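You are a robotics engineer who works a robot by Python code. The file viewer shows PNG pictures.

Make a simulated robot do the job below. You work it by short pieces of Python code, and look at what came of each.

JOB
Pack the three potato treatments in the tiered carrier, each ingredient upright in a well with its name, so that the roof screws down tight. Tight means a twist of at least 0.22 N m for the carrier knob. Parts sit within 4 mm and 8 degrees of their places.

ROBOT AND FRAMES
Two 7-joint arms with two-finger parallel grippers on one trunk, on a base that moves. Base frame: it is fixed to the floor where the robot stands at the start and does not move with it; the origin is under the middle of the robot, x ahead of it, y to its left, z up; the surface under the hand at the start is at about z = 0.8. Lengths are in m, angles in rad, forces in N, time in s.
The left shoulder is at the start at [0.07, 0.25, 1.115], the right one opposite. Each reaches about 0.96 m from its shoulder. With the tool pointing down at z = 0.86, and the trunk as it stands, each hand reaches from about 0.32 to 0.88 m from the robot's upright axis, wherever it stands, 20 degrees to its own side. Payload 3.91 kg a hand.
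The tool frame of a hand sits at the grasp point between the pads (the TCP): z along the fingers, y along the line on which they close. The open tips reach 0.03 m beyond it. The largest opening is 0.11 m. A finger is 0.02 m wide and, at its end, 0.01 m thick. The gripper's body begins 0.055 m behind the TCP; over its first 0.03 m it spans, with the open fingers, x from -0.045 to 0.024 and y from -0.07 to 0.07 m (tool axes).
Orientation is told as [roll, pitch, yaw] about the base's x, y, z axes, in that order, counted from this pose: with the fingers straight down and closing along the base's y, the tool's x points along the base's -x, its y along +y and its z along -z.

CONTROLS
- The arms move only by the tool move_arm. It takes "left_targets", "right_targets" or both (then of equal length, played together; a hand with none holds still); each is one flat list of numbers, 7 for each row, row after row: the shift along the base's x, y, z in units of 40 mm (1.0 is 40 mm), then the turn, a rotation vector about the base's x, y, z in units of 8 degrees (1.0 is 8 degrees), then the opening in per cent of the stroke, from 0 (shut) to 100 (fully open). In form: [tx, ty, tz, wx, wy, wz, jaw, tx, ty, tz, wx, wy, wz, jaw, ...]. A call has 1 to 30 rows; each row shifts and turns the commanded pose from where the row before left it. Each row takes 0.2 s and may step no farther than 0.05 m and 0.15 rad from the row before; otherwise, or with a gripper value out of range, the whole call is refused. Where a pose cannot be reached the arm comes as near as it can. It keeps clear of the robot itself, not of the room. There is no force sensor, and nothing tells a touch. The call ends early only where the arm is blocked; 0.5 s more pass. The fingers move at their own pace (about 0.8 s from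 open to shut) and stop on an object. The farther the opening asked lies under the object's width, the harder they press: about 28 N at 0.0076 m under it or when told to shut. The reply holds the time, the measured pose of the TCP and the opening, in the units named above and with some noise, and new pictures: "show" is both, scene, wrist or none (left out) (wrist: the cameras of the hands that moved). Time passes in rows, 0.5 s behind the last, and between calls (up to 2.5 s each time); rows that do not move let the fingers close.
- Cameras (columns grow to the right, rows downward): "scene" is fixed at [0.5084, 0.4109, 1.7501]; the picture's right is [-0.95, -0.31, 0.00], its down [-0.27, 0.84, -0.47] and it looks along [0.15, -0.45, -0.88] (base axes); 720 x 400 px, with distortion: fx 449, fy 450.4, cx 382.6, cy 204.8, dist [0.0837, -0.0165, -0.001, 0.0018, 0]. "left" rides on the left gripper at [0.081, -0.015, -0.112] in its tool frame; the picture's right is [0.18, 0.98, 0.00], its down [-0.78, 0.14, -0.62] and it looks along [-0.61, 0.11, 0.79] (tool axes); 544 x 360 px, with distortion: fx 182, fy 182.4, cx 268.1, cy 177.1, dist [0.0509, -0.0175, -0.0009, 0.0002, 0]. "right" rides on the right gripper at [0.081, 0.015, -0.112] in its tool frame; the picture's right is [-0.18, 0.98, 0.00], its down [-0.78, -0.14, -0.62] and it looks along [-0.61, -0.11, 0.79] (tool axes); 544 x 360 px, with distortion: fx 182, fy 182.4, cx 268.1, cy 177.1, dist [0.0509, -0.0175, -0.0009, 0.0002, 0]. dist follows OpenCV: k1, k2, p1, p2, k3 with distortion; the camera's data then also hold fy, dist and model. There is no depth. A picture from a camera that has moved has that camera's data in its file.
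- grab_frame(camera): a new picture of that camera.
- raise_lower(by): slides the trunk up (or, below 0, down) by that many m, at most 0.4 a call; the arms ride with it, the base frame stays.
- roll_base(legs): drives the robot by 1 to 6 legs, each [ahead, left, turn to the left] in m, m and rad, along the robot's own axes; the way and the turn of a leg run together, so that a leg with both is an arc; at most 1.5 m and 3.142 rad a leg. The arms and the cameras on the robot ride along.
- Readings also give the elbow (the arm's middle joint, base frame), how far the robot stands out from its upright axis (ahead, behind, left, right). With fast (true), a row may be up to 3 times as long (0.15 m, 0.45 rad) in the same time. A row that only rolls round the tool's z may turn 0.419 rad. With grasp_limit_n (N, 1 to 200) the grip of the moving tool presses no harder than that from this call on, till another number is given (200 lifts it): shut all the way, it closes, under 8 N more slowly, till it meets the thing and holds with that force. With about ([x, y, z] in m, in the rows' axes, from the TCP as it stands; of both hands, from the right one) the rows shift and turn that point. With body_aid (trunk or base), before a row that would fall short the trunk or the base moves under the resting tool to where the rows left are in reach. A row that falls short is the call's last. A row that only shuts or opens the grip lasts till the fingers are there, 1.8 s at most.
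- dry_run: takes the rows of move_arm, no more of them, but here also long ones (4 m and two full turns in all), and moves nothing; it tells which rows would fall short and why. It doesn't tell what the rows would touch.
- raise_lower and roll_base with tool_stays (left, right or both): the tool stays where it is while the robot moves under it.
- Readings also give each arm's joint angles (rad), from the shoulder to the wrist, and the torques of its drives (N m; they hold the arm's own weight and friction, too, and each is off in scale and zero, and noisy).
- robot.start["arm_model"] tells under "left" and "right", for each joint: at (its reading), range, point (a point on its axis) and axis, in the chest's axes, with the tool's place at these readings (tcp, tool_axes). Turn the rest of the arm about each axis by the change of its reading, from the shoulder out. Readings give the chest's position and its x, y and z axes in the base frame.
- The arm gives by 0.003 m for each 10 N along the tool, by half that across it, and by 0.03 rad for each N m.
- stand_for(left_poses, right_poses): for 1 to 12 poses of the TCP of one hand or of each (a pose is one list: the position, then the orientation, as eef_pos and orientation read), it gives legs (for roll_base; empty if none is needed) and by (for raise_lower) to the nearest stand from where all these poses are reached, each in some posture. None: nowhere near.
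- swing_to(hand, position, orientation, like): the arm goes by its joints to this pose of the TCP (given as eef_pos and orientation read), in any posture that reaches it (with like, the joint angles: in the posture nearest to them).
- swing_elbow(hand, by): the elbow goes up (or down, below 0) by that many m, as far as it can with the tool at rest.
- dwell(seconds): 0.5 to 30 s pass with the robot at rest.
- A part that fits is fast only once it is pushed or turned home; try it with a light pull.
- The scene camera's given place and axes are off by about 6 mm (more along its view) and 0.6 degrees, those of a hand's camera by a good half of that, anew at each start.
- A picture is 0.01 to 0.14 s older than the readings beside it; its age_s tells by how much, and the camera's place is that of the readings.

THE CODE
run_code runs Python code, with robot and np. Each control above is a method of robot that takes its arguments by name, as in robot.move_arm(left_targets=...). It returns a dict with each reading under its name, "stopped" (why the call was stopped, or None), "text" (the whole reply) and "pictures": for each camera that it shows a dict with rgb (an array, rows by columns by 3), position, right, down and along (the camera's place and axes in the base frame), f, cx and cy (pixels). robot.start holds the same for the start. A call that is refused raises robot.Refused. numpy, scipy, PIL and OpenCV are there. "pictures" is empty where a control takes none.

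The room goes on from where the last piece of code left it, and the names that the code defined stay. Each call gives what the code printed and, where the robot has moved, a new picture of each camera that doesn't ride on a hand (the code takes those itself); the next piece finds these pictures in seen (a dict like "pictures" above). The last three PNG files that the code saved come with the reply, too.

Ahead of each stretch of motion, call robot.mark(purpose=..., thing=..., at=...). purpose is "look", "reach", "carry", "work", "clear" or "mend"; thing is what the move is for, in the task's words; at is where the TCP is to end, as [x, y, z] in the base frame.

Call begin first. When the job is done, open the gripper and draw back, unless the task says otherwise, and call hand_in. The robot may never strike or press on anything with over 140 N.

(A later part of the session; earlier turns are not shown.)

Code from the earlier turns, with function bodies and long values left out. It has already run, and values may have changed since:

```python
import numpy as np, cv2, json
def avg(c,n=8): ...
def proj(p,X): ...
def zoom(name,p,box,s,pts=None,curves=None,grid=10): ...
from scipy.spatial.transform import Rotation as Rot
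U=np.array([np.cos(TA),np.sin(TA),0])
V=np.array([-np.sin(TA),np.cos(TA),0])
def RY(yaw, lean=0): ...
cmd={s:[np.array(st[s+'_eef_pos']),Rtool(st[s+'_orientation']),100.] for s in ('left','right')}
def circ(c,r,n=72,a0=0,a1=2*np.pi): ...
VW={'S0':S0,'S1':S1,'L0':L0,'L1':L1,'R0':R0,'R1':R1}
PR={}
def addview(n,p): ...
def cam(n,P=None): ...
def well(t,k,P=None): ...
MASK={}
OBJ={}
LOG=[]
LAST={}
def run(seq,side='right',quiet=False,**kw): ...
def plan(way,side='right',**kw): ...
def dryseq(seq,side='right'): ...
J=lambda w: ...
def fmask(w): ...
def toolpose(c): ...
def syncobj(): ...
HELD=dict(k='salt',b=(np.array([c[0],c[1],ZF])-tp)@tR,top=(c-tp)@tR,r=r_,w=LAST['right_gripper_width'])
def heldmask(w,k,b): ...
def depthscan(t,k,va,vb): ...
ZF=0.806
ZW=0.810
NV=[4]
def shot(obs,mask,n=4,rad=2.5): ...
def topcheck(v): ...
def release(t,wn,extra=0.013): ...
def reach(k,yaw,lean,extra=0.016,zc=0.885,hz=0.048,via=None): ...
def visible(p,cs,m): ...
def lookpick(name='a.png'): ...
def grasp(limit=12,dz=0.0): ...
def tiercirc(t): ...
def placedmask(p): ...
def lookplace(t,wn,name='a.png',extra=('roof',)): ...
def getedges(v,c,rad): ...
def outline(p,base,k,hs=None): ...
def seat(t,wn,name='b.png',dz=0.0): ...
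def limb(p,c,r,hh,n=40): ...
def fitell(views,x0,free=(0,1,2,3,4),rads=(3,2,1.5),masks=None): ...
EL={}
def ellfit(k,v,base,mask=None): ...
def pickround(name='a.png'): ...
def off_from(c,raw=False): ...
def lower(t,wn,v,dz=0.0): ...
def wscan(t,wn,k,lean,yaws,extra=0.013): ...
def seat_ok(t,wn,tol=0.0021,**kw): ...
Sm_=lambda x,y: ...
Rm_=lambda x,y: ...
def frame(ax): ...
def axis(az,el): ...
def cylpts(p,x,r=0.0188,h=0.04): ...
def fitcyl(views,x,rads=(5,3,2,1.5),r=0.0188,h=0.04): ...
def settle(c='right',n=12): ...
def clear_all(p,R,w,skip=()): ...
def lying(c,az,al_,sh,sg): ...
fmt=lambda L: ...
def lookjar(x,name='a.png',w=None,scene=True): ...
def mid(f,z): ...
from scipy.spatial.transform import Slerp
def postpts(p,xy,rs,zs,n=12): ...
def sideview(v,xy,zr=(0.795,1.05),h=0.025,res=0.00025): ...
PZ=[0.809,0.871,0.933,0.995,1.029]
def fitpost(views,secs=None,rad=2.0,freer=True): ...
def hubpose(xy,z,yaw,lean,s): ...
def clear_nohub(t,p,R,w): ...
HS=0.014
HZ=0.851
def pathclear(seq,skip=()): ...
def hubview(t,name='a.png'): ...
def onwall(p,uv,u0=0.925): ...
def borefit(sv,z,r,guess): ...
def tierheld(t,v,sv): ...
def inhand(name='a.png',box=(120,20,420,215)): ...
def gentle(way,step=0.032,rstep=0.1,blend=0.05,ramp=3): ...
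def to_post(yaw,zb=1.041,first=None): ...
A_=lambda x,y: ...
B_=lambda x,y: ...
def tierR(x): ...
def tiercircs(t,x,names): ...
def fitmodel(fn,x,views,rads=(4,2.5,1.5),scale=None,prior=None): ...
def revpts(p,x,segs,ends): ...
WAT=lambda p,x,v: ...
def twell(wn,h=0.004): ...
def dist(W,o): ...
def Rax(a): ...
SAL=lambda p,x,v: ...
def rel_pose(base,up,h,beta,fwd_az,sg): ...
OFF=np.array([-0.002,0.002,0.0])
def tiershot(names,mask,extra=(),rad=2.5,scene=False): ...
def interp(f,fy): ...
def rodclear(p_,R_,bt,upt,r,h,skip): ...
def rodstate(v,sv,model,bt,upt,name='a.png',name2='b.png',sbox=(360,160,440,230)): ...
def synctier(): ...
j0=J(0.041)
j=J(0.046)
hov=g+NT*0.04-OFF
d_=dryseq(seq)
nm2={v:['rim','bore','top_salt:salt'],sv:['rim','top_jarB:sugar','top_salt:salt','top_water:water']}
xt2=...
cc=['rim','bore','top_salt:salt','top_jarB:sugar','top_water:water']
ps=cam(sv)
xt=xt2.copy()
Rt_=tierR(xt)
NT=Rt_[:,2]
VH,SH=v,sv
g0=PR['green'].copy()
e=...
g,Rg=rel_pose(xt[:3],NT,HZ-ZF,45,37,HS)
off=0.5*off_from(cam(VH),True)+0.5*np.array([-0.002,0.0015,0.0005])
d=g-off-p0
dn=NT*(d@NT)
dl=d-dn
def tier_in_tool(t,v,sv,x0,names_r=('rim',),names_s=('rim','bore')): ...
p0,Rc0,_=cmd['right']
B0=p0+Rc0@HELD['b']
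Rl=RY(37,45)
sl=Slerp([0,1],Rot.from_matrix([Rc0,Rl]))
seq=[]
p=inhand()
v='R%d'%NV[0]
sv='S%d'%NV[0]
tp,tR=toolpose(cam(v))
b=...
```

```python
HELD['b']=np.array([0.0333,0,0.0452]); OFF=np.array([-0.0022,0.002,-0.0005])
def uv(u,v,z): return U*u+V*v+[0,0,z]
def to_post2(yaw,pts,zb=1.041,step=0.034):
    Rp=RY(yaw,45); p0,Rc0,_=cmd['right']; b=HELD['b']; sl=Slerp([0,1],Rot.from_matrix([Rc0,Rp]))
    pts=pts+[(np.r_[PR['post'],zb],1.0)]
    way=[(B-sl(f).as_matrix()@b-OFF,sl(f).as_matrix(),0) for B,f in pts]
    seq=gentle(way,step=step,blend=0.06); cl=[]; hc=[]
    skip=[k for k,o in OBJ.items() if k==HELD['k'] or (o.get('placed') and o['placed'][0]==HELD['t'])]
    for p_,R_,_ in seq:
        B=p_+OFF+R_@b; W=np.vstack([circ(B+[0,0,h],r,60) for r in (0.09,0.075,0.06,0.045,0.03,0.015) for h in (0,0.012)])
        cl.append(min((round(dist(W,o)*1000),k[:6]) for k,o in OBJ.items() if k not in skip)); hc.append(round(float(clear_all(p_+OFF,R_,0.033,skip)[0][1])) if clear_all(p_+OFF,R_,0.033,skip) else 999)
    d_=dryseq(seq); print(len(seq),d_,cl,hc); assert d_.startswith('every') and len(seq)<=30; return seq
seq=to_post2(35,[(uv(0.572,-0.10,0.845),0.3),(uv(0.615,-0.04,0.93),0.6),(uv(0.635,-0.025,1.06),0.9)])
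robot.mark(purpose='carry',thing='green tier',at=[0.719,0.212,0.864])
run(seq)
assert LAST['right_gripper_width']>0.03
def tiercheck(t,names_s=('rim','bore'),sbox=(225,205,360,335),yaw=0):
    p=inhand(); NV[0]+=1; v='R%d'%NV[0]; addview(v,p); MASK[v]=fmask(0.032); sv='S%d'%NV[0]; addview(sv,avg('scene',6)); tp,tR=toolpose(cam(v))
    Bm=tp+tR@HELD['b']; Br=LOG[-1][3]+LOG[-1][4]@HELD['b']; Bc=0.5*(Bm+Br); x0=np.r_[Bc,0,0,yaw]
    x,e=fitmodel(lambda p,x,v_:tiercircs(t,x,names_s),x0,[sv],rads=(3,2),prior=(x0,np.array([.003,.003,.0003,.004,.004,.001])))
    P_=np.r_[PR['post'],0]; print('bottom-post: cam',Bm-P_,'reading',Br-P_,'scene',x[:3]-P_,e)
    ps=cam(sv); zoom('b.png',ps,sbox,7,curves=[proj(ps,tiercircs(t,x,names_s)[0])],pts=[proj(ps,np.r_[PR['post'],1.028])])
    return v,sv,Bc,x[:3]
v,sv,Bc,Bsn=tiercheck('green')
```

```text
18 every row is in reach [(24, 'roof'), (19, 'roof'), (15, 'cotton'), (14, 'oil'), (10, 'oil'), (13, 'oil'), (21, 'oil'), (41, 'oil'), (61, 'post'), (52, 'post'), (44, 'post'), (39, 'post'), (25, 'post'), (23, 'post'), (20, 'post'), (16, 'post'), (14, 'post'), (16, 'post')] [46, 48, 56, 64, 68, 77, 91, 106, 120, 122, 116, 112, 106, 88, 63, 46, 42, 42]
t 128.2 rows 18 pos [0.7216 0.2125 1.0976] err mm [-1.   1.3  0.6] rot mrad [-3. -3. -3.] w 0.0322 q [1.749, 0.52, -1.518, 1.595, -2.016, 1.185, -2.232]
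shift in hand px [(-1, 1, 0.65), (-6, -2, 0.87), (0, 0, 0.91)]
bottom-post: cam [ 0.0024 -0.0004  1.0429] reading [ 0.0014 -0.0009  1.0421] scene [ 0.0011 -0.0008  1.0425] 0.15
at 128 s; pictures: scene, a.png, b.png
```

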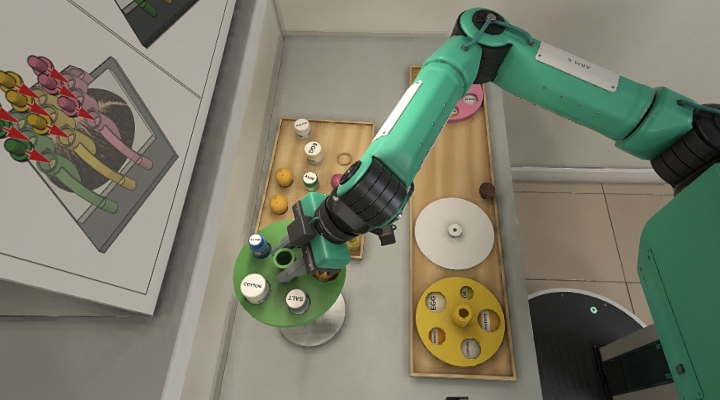

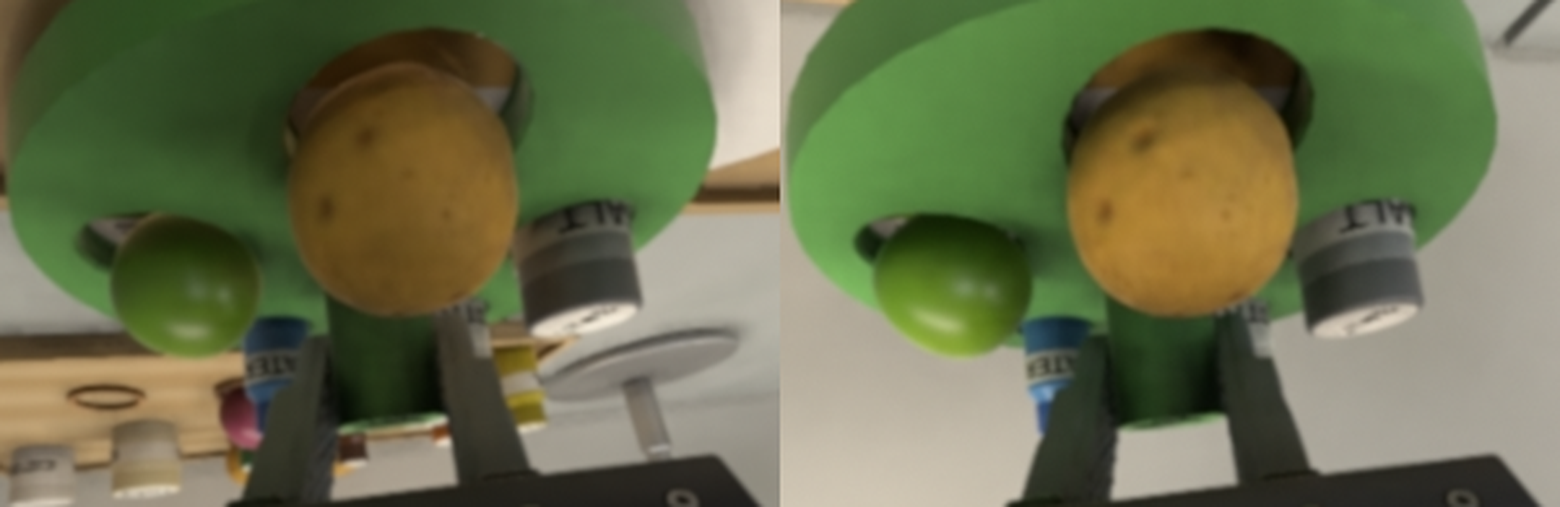

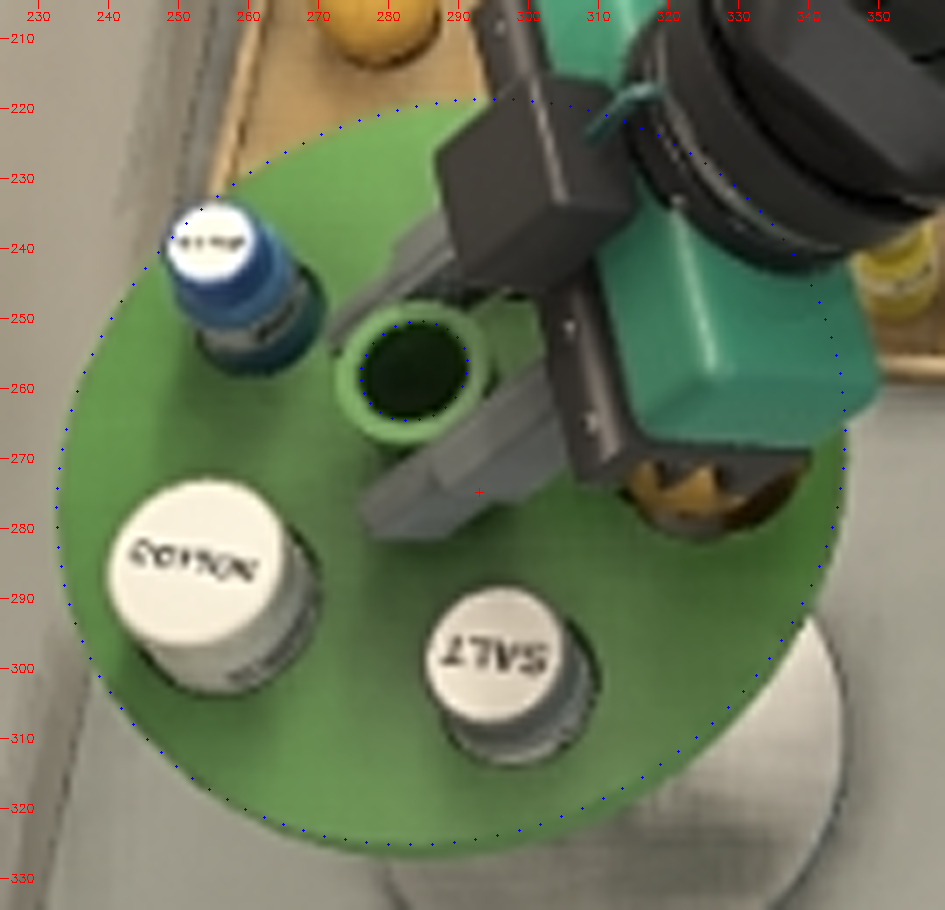

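```python
def descend(dz,dxy=(0,0),step=0.022,ramp=2):
    p0,Rc0,j_=cmd['right']; T=abs(dz)/step; N=int(np.ceil(T+ramp-0.5)); v_=np.minimum(1,np.minimum((np.arange(N)+0.8)/ramp,(N-np.arange(N)-0.3)/ramp)); c=np.cumsum(v_)/v_.sum()
    run([(p0+np.r_[np.array(dxy)*min(1,(i+1)/1.5),dz*f],Rc0,j_) for i,f in enumerate(c)])
e_=0.5*(Bc+Bsn)-np.r_[PR['post'],0]
descend(0.882-e_[2],-0.8*e_[:2])
v,sv,Bc,Bsn=tiercheck('green',sbox=(245,240,365,360))
def postcheck(v,zlo,zhi,name='c.png'):
    # post axis in the tool frame, sideways, from its two edges above the hub
    p=cam(v); tp,tR=toolpose(p); B=tp+tR@HELD['b']
    X,T=postpts(p,PR['post'],PR['postr'],PZ,n=40); ok=(X[:,2]>zlo)&(X[:,2]<zhi)
    zoom(name,p,(220,150,320,220),12,curves=[proj(p,X[ok]),proj(p,circ(B+[0,0,.061],.0165,30))])
postcheck(v,0.945,0.98)
```

```text
t 130.4 rows 9 pos [0.719  0.2117 0.9354] err mm [-2.4 -0.1 -1.1] rot mrad [-3. -3. -2.] w 0.0322 q [1.529, 0.538, -1.623, 1.642, -2.286, 1.03, -2.079]
shift in hand px [(-1, 0, 0.81), (-6, -2, 0.87), (0, 0, 0.93)]
bottom-post: cam [-0.0008 -0.0021  0.8812] reading [-0.0012 -0.0017  0.8799] scene [-0.0008 -0.0017  0.8807] 0.25
at 130 s; pictures: scene, a.png, b.png, c.png
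```

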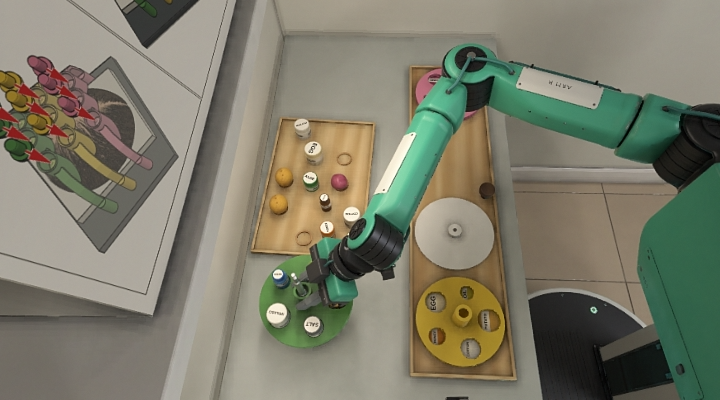

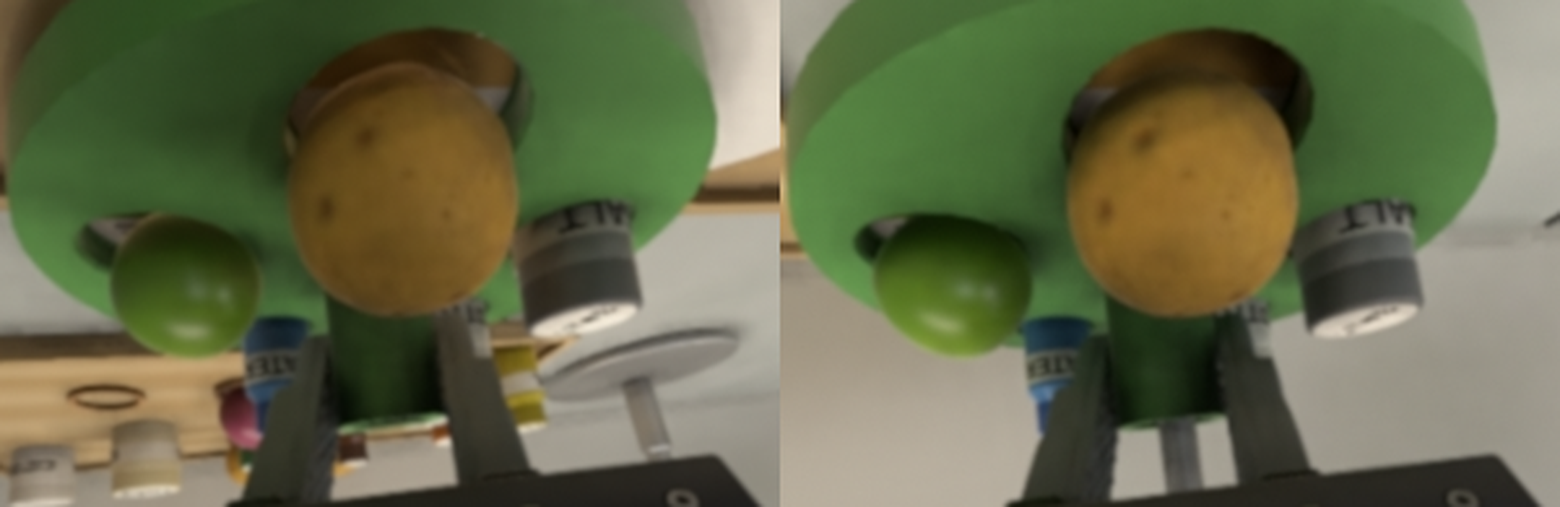

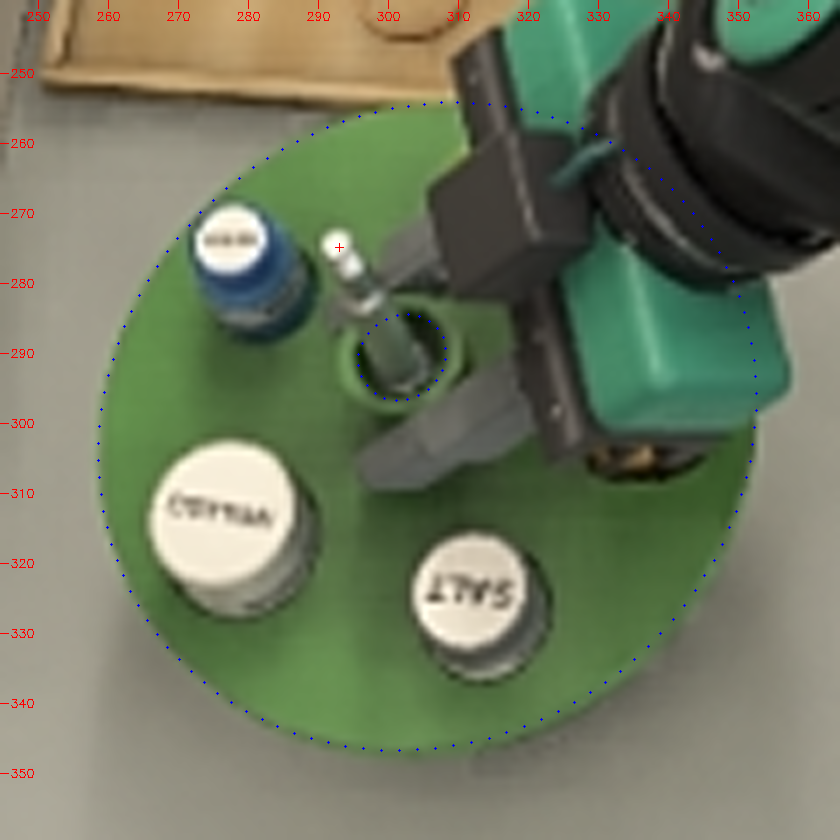

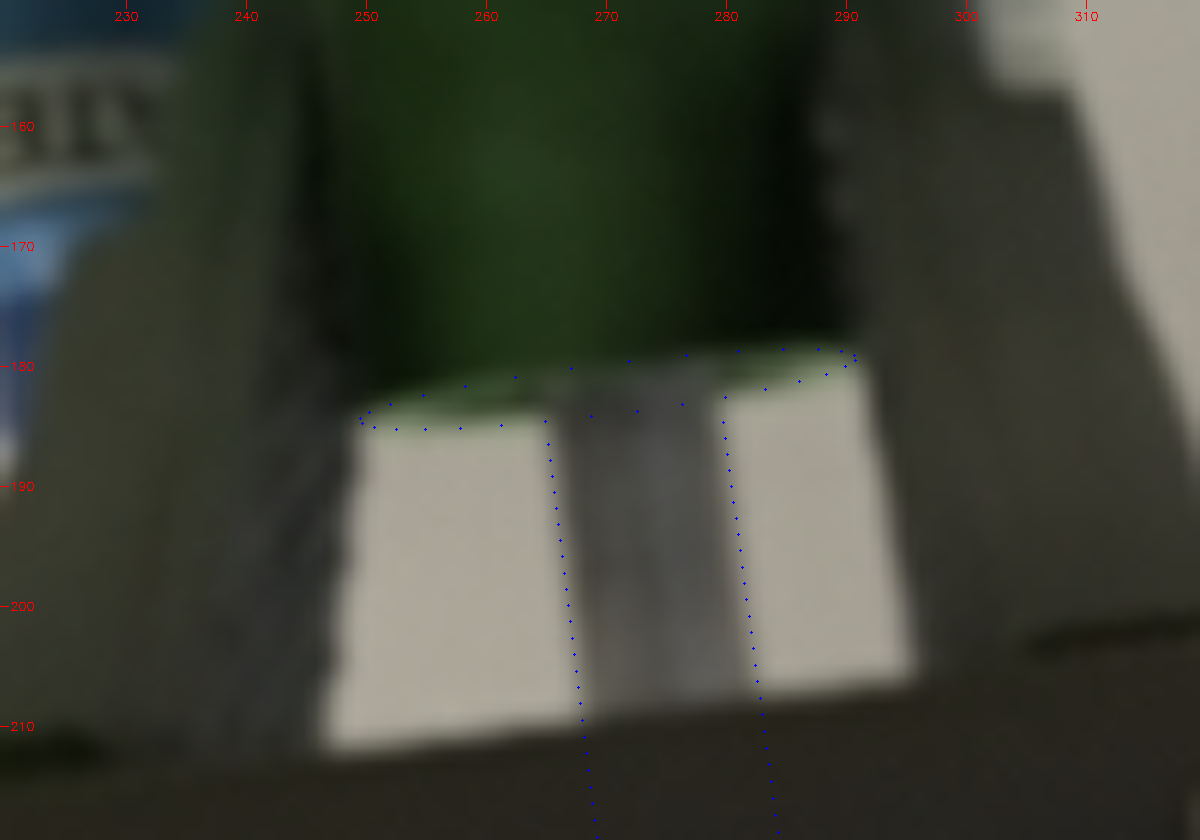

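```python
import inspect
print(cmd['right'], Bc, Bsn, HELD, OFF)
print({k:(v if k!='text' else '') for k,v in LAST.items() if k not in('pictures',)})
ps=avg('scene',3); pr=avg('right',3); pl=avg('left',3)
from PIL import Image
Image.fromarray(np.clip(ps['rgb'],0,255).astype(np.uint8)).resize((1440,800),Image.LANCZOS).save('s.png')
Image.fromarray(np.clip(pr['rgb'],0,255).astype(np.uint8)).resize((1360,900),Image.LANCZOS).save('r.png')
Image.fromarray(np.clip(pl['rgb'],0,255).astype(np.uint8)).resize((1360,900),Image.LANCZOS).save('l.png')
```

```text
[array([0.7214, 0.2118, 0.9365]), array([[-0.5792, -0.5736,  0.5792],
       [-0.4056,  0.8192,  0.4056],
       [-0.7071, -0.    , -0.7071]]), 0] [0.7263 0.2161 0.8805] [0.7264 0.2164 0.8807] {'k': 'tier_green', 't': 'green', 'b': array([0.0333, 0.    , 0.0452]), 'w': 0.0322, 'ref': array([[[160, 129,  88],
        [159, 128,  87],
        [159, 128,  86],
        ...,
        [231, 220, 203],
        [231, 220, 203],
        [231, 219, 203]],

       [[161, 130,  88],
        [161, 130,  88],
        [160, 129,  87],
        ...,
        [230, 220, 203],
        [231, 220, 204],
        [230, 219, 202]],

       [[161, 131,  88],
        [162, 131,  89],
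        [161, 130,  87],
        ...,
        [230, 219, 203],
        [230, 219, 203],
        [230, 219, 203]],

       ...,

       [[131, 126, 115],
        [131, 126, 116],
        [131, 127, 116],
        ...,
        [ 93,  88,  78],
        [ 93,  88,  77],
        [ 91,  87,  76]],

       [[130, 125, 115],
        [130, 126, 115],
        [130, 126, 115],
        ...,
        [ 92,  87,  77],
        [ 91,  86,  76],
        [ 91,  87,  75]],

       [[130, 125, 115],
        [131, 126, 115],
        [130, 126, 115],
        ...,
        [ 91,  87,  77],
        [ 91,  87,  76],
        [ 90,  86,  75]]], shape=(360, 544, 3), dtype=uint8)} [-0.0022  0.002  -0.0005]
{'stopped': None, 'text': '', 'time': 130.4, 'left_eef_pos': [0.4157, 0.3988, 1.1153], 'left_orientation': [0.0, 0.002, 0.351], 'left_gripper_width': 0.1099, 'left_joint angles': [1.663, 0.733, -1.169, 1.878, 1.789, -1.986, 1.206], 'left_joint torques': [23.14, 0.59, 7.93, -3.45, 0.02, -0.02, 0.01], 'left_elbow': [0.1753, 0.6402, 1.1509], 'right_eef_pos': [0.719, 0.2117, 0.9354], 'right_orientation': [-0.006, -0.786, 0.613], 'right_gripper_width': 0.0322, 'right_joint angles': [1.529, 0.538, -1.623, 1.642, -2.286, 1.03, -2.079], 'right_joint torques': [26.87, -1.57, 8.91, -0.43, -0.78, -0.54, 0.09], 'right_elbow': [0.5428, -0.2298, 1.1015], "right joints allow a turn about the tool's z of": [5.76, -1.571], 'trunk travel left (down, up)': [-0.55, 0.39], 'robot x, y, heading': [0.0008, 0.0405, 0.348], 'stands out': [0.775, 0.29, 0.585, 0.509], 'chest position': [-0.002, 0.0377, 1.1164], 'chest axes': [[0.9394, 0.3428, -0.0047], [-0.3428, 0.9394, -0.0003], [0.0043, 0.0019, 1.0]]}
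at 130 s; pictures: s.png, r.png, l.png
```

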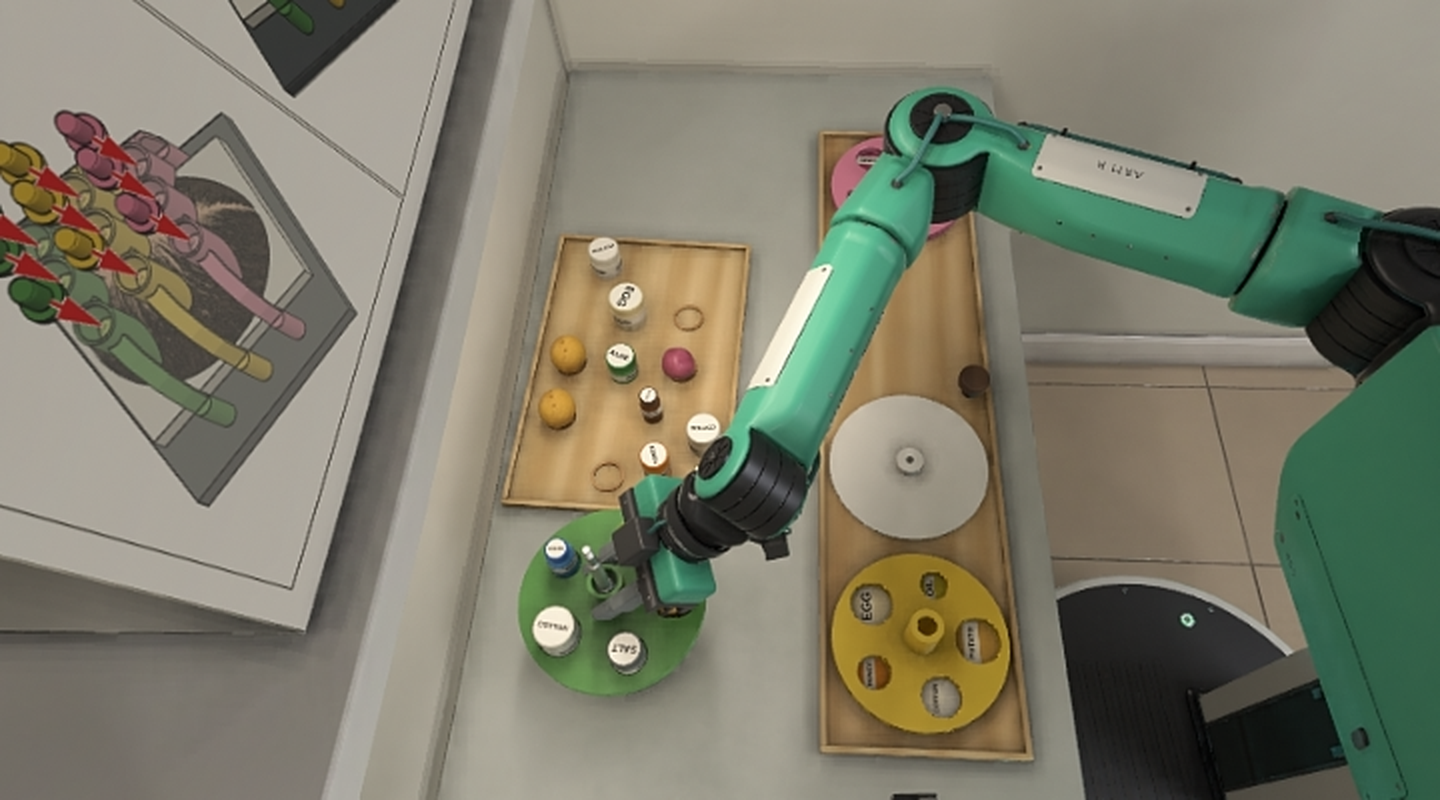

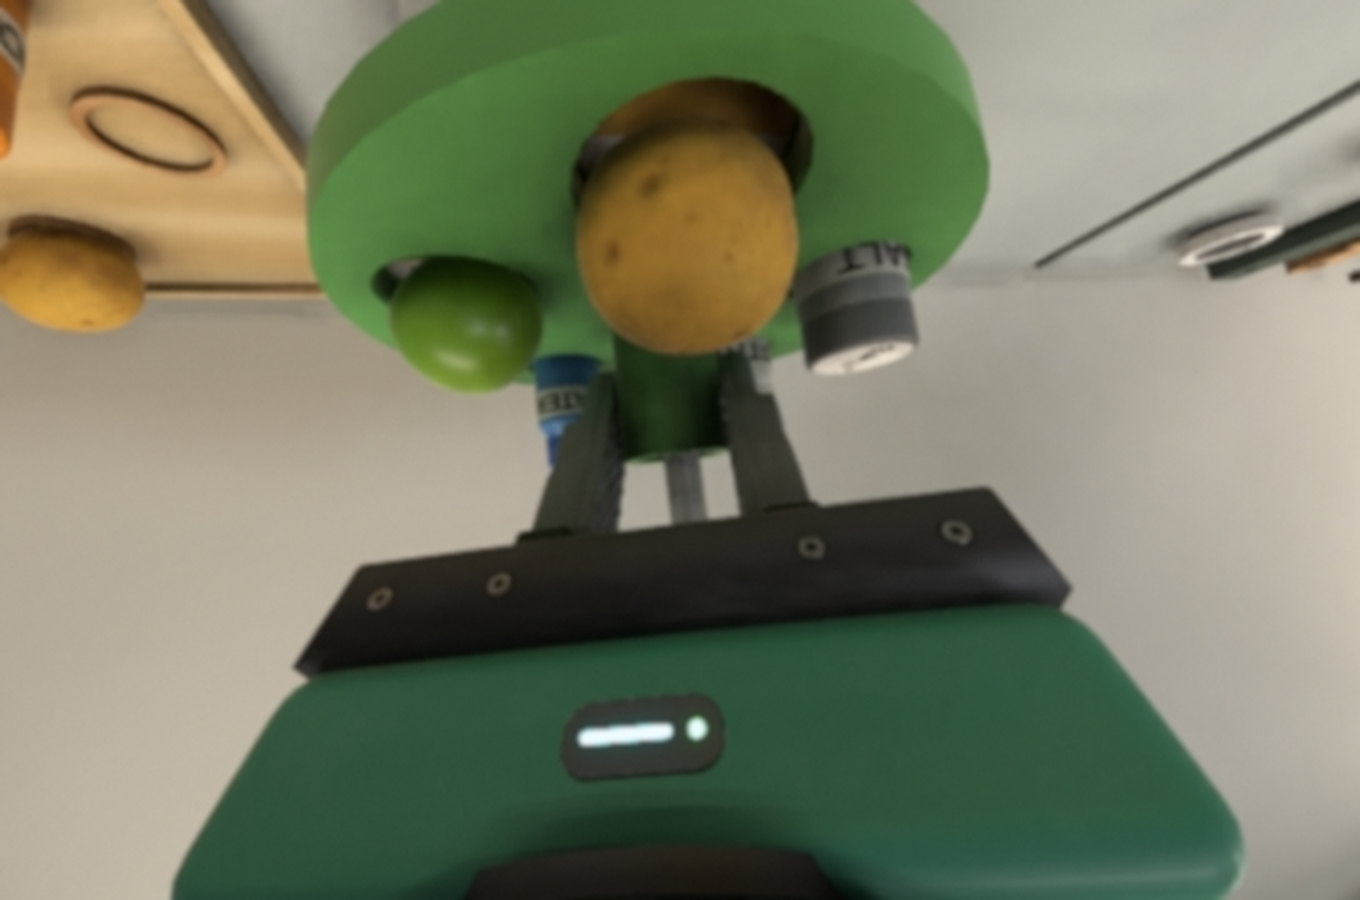

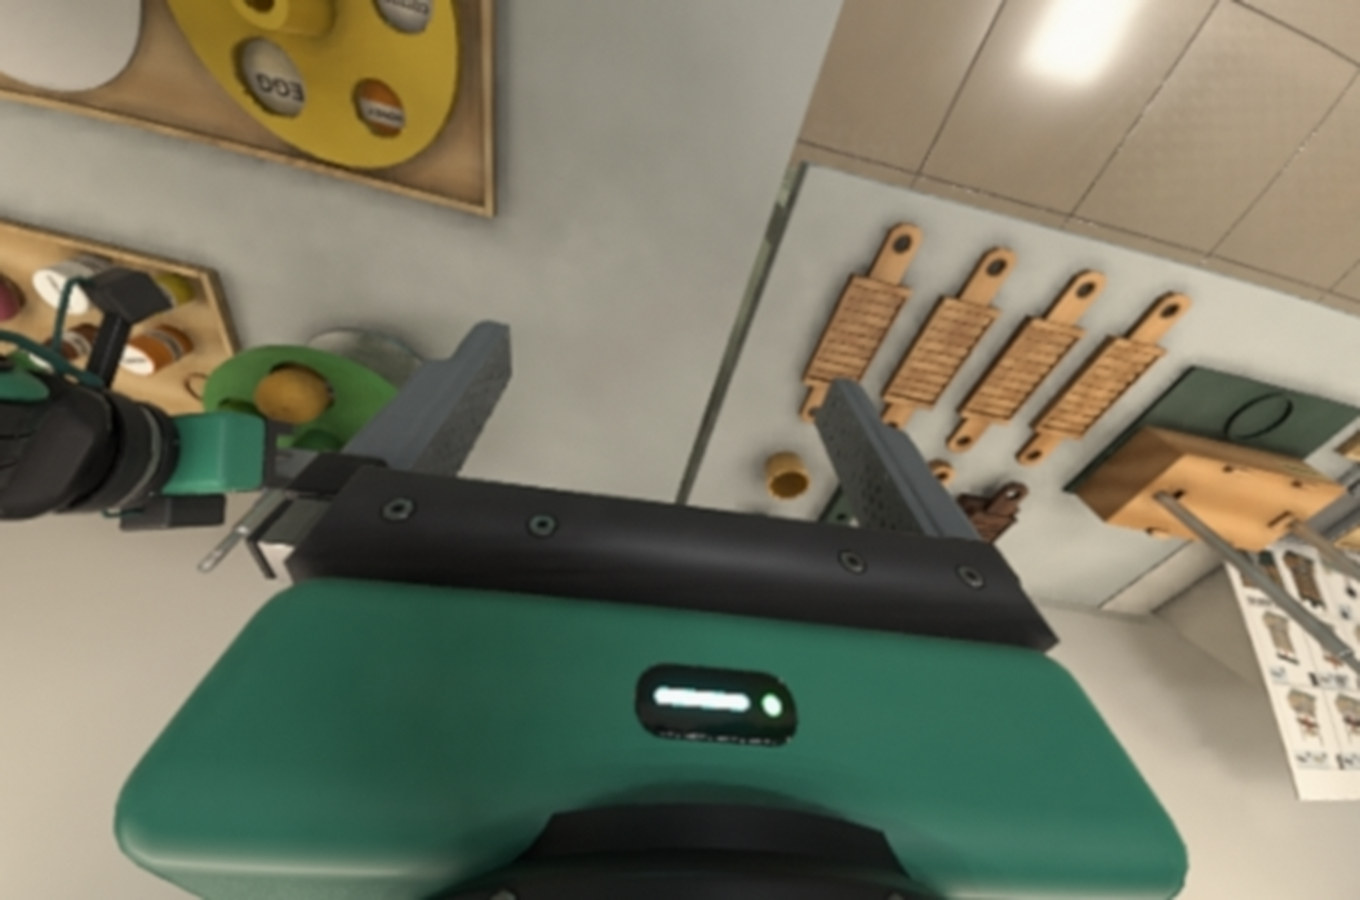

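```python
robot.mark(purpose='carry',thing='green tier',at=[0.7205,0.2135,0.864])
descend(0.8095-0.8806,dxy=(0.0009,0.0016),step=0.018,ramp=3)
print(LAST['right_joint torques'])
v,sv,Bc,Bsn=tiercheck('green',sbox=(245,240,365,360))
```

```text
t 132.0 rows 7 pos [0.7191 0.2144 0.8694] err mm [-3.2  1.   4. ] rot mrad [-1. -6. -4.] w 0.0322 q [1.429, 0.517, -1.658, 1.6, -2.409, 0.96, -2.023]
[21.84, -3.32, 5.77, 1.22, 0.25, -0.44, 0.14]
shift in hand px [(-1, 0, 0.83), (-4, -2, 0.88), (0, 0, 0.95)]
bottom-post: cam [0.     0.0015 0.8158] reading [-0.0009  0.0011  0.8139] scene [-0.      0.0008  0.8148] 0.19
at 132 s; pictures: scene, a.png, b.png
```

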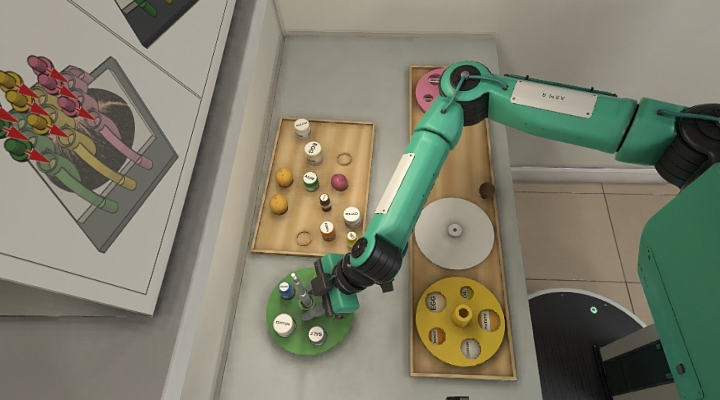

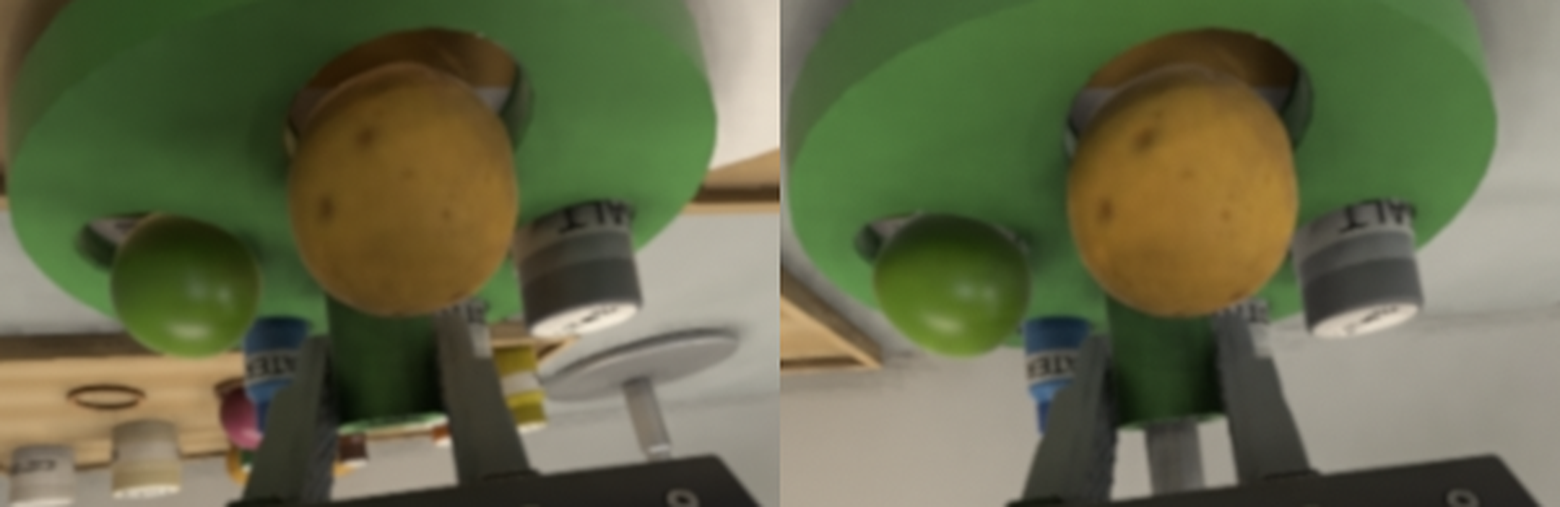

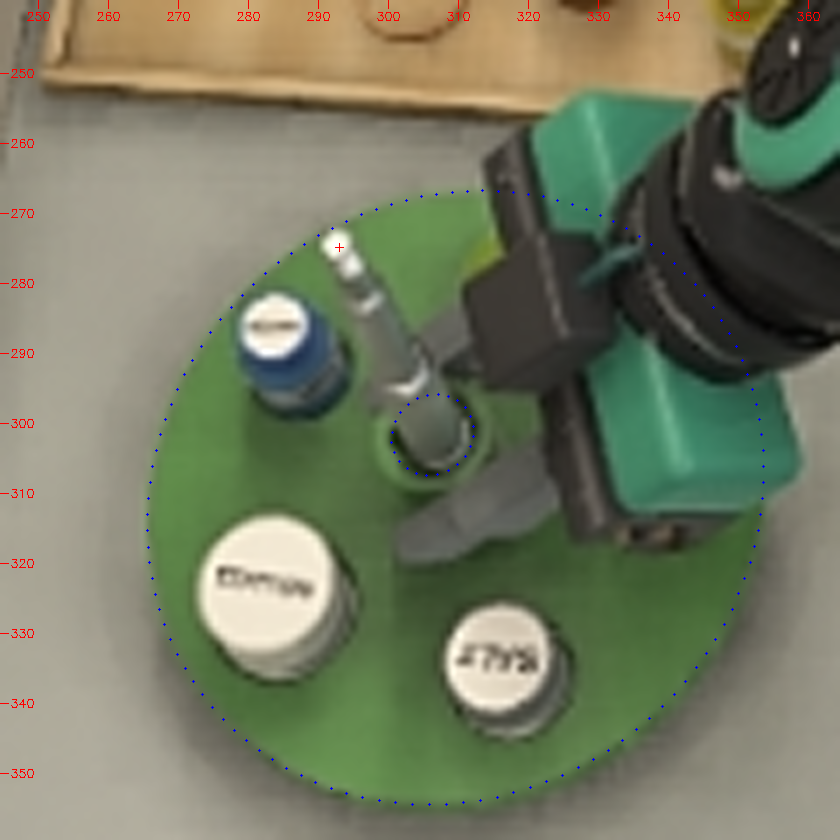

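```python
print({k:PR[k] for k in PR if k.startswith(('plate','post','bore','z','roof','knob'))}, PZ)
for L in LOG[-5:]: print(np.round((L[3]-L[1])*1000,1), L[7])
# views in which the plate is seen
for v in VW:
    p=cam(v); q=proj(p,np.r_[PR['post'],0.809]); d=np.r_[PR['post'],0.809]-np.array(p['position'])
    if v[0]=='R' and 40<q[0]<500 and 20<q[1]<210 and d@np.array(p['along'])>0: print(v,np.round(q),round(np.linalg.norm(d),3),round(np.degrees(np.arcsin(-d[2]/np.linalg.norm(d)))))
```

```text
{'zt': array([0.8185]), 'zh': array([0.867]), 'bore_green': array([0.0115]), 'bore_yellow': array([0.009]), 'bore_pink': array([0.0061]), 'roof': array([ 0.4875, -0.0514,  0.8097,  0.0901]), 'plate': array([0.7273, 0.2179, 0.8089, 0.0712]), 'knob': array([ 0.4416, -0.1698,  0.838 ,  0.0173]), 'roofhole': array([ 0.4874, -0.0512,  0.8217,  0.0036]), 'post': array([0.7273, 0.218 ]), 'postr': array([0.0108, 0.0083, 0.0059, 0.0042])} [0.809, 0.871, 0.933, 0.995, 1.029]
[-2.5  1.8  0.2] [11.85, -0.32, 5.13, 1.72, -0.25, -0.43, 0.18]
[-2.2 -0.1  1.9] [13.2, -1.14, 7.46, 1.72, -0.52, -0.64, 0.16]
[-1.   1.3  0.6] [27.67, -2.56, 8.4, -0.81, -0.78, -0.88, 0.19]
[-2.4 -0.1 -1.1] [26.87, -1.57, 8.91, -0.43, -0.78, -0.54, 0.09]
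[-3.2  1.   4. ] [21.84, -3.32, 5.77, 1.22, 0.25, -0.44, 0.14]
R0 [460. 170.] 0.689 34
R1 [339. 192.] 0.567 43
R10 [442.  50.] 0.249 52
R28 [386. 146.] 0.622 10
R29 [389. 160.] 0.615 7
R31 [420. 195.] 0.474 34
R34 [358. 148.] 0.465 11
R35 [359. 156.] 0.462 9
R42 [297. 165.] 0.459 13
R43 [297. 174.] 0.454 11
R44 [360. 146.] 0.462 17
R45 [363. 164.] 0.45 12
R46 [356. 141.] 0.465 13
R48 [253.  32.] 0.208 45
R49 [259. 102.] 0.166 29
at 132 s; pictures: none, as the robot has not moved
```

```python
ims=[]
for v in ['R35','R43','R45','R10']:
    p=cam(v); q=proj(p,np.r_[PR['post'],0.809]).round().astype(int)
    hw=40 if v!='R10' else 70
    box=(max(0,q[0]-hw),max(0,q[1]-hw*5//8),min(544,q[0]+hw),q[1]+hw*5//8)
    zoom('t.png',p,box,800//(2*hw),curves=[proj(p,circ(np.r_[PR['post'],z],0.0712,40)) for z in (0.809,)],pts=proj(p,circ(np.r_[PR['post'],0.8],0.0712,12)))
    ims.append(np.array(Image.open('t.png').resize((800,500))))
Image.fromarray(np.vstack([np.hstack(ims[:2]),np.hstack(ims[2:])])).save('a.png')
pl=avg('left',5); NV[0]+=1; lv='L%d'%NV[0]; addview(lv,pl); p=cam(lv)
zoom('b.png',p,(70,110,190,200),10,curves=[proj(p,circ(np.r_[PR['post'],z],r,60)) for z,r in ((0.809,.09),(0.8215,.09))])
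```

```text
at 132 s; pictures: t.png, a.png, b.png
```

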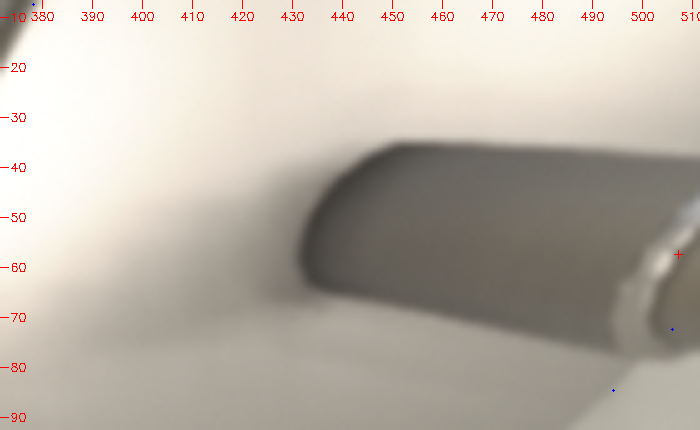

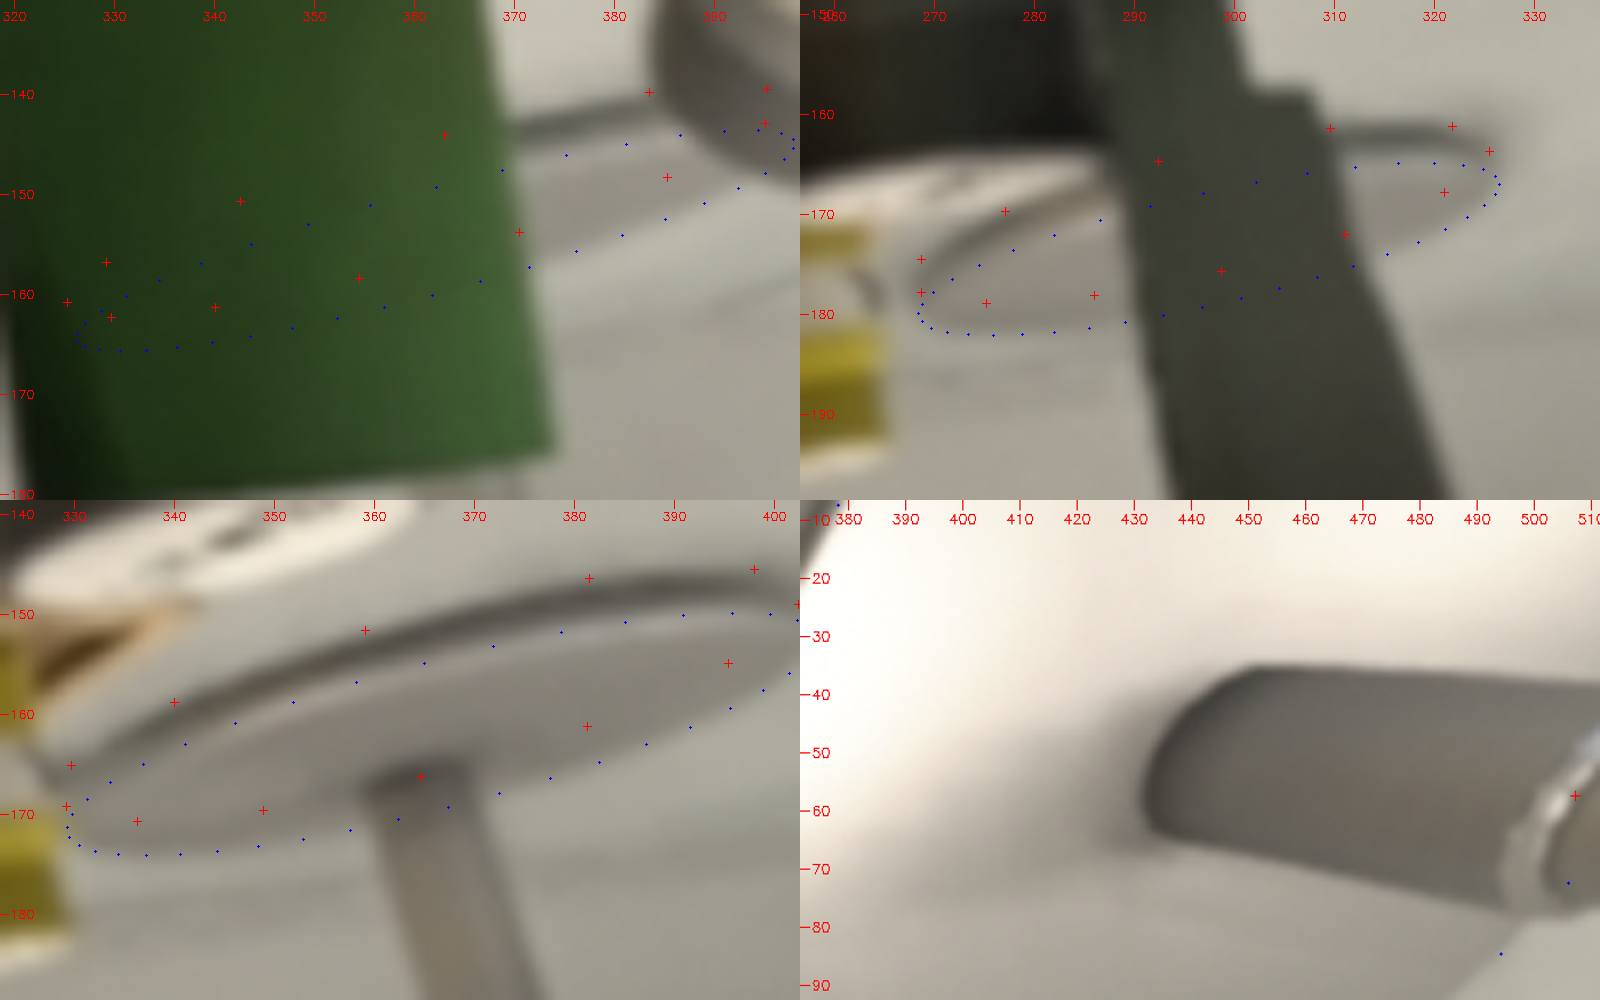

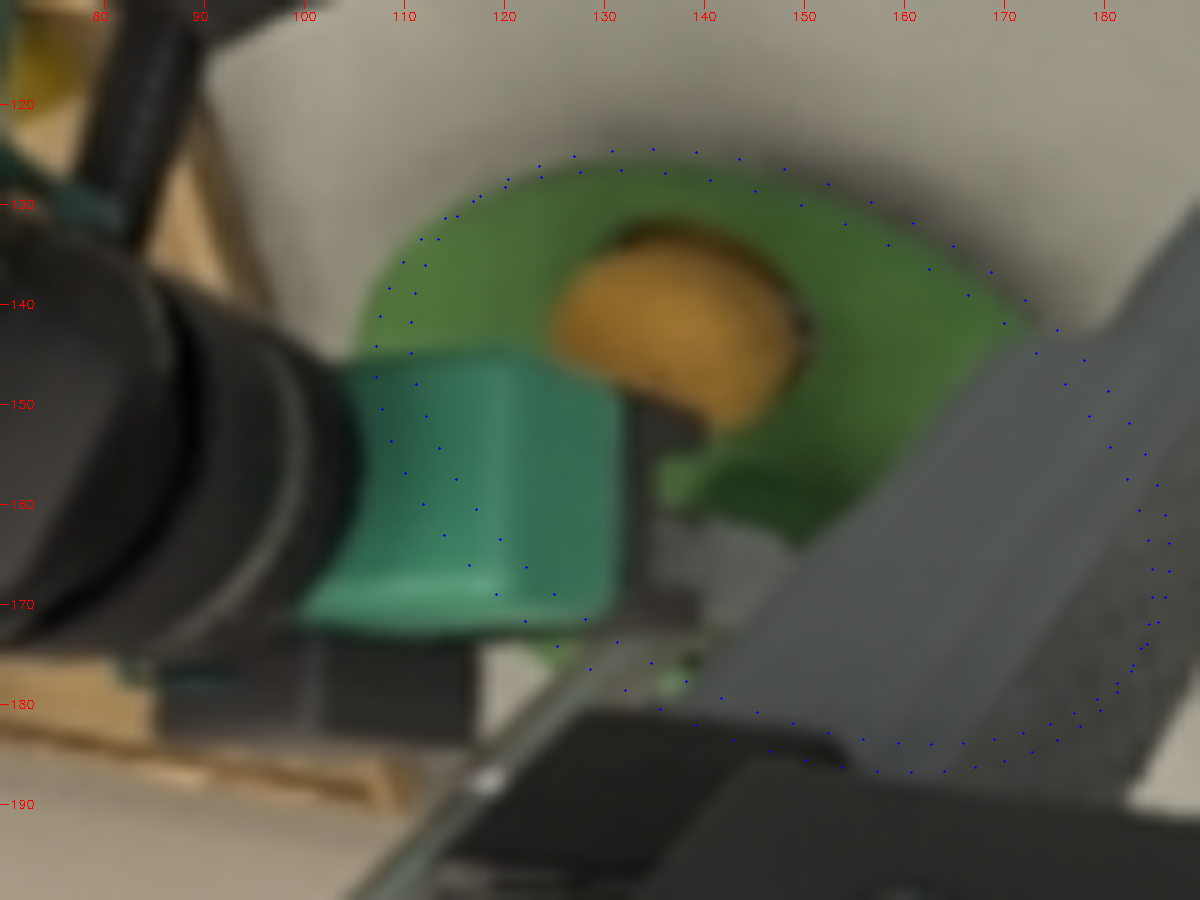

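```python
print(v,sv,lv)
v='R%d'%(NV[0]-1); print(v in VW, sv in VW)
x0=np.r_[PR['post'],0.814,0,0,0]
x,b_,n_=tier_in_tool('green',v,sv,x0)
print(HELD['b'])
p=cam(v); zoom('a.png',p,(100,0,420,200),4.5,curves=[proj(p,tiercircs('green',x,['rim','bore'])[0])])
```

```text
R10 S49 L50
True True
tier [0.7271 0.219  0.8157] [ 0.2401  0.2396 -1.8976] 0.23 in tool [ 0.0337 -0.0003  0.0449] [-0.7109 -0.013  -0.7032]
[0.0333 0.     0.0452]
at 132 s; pictures: a.png
```

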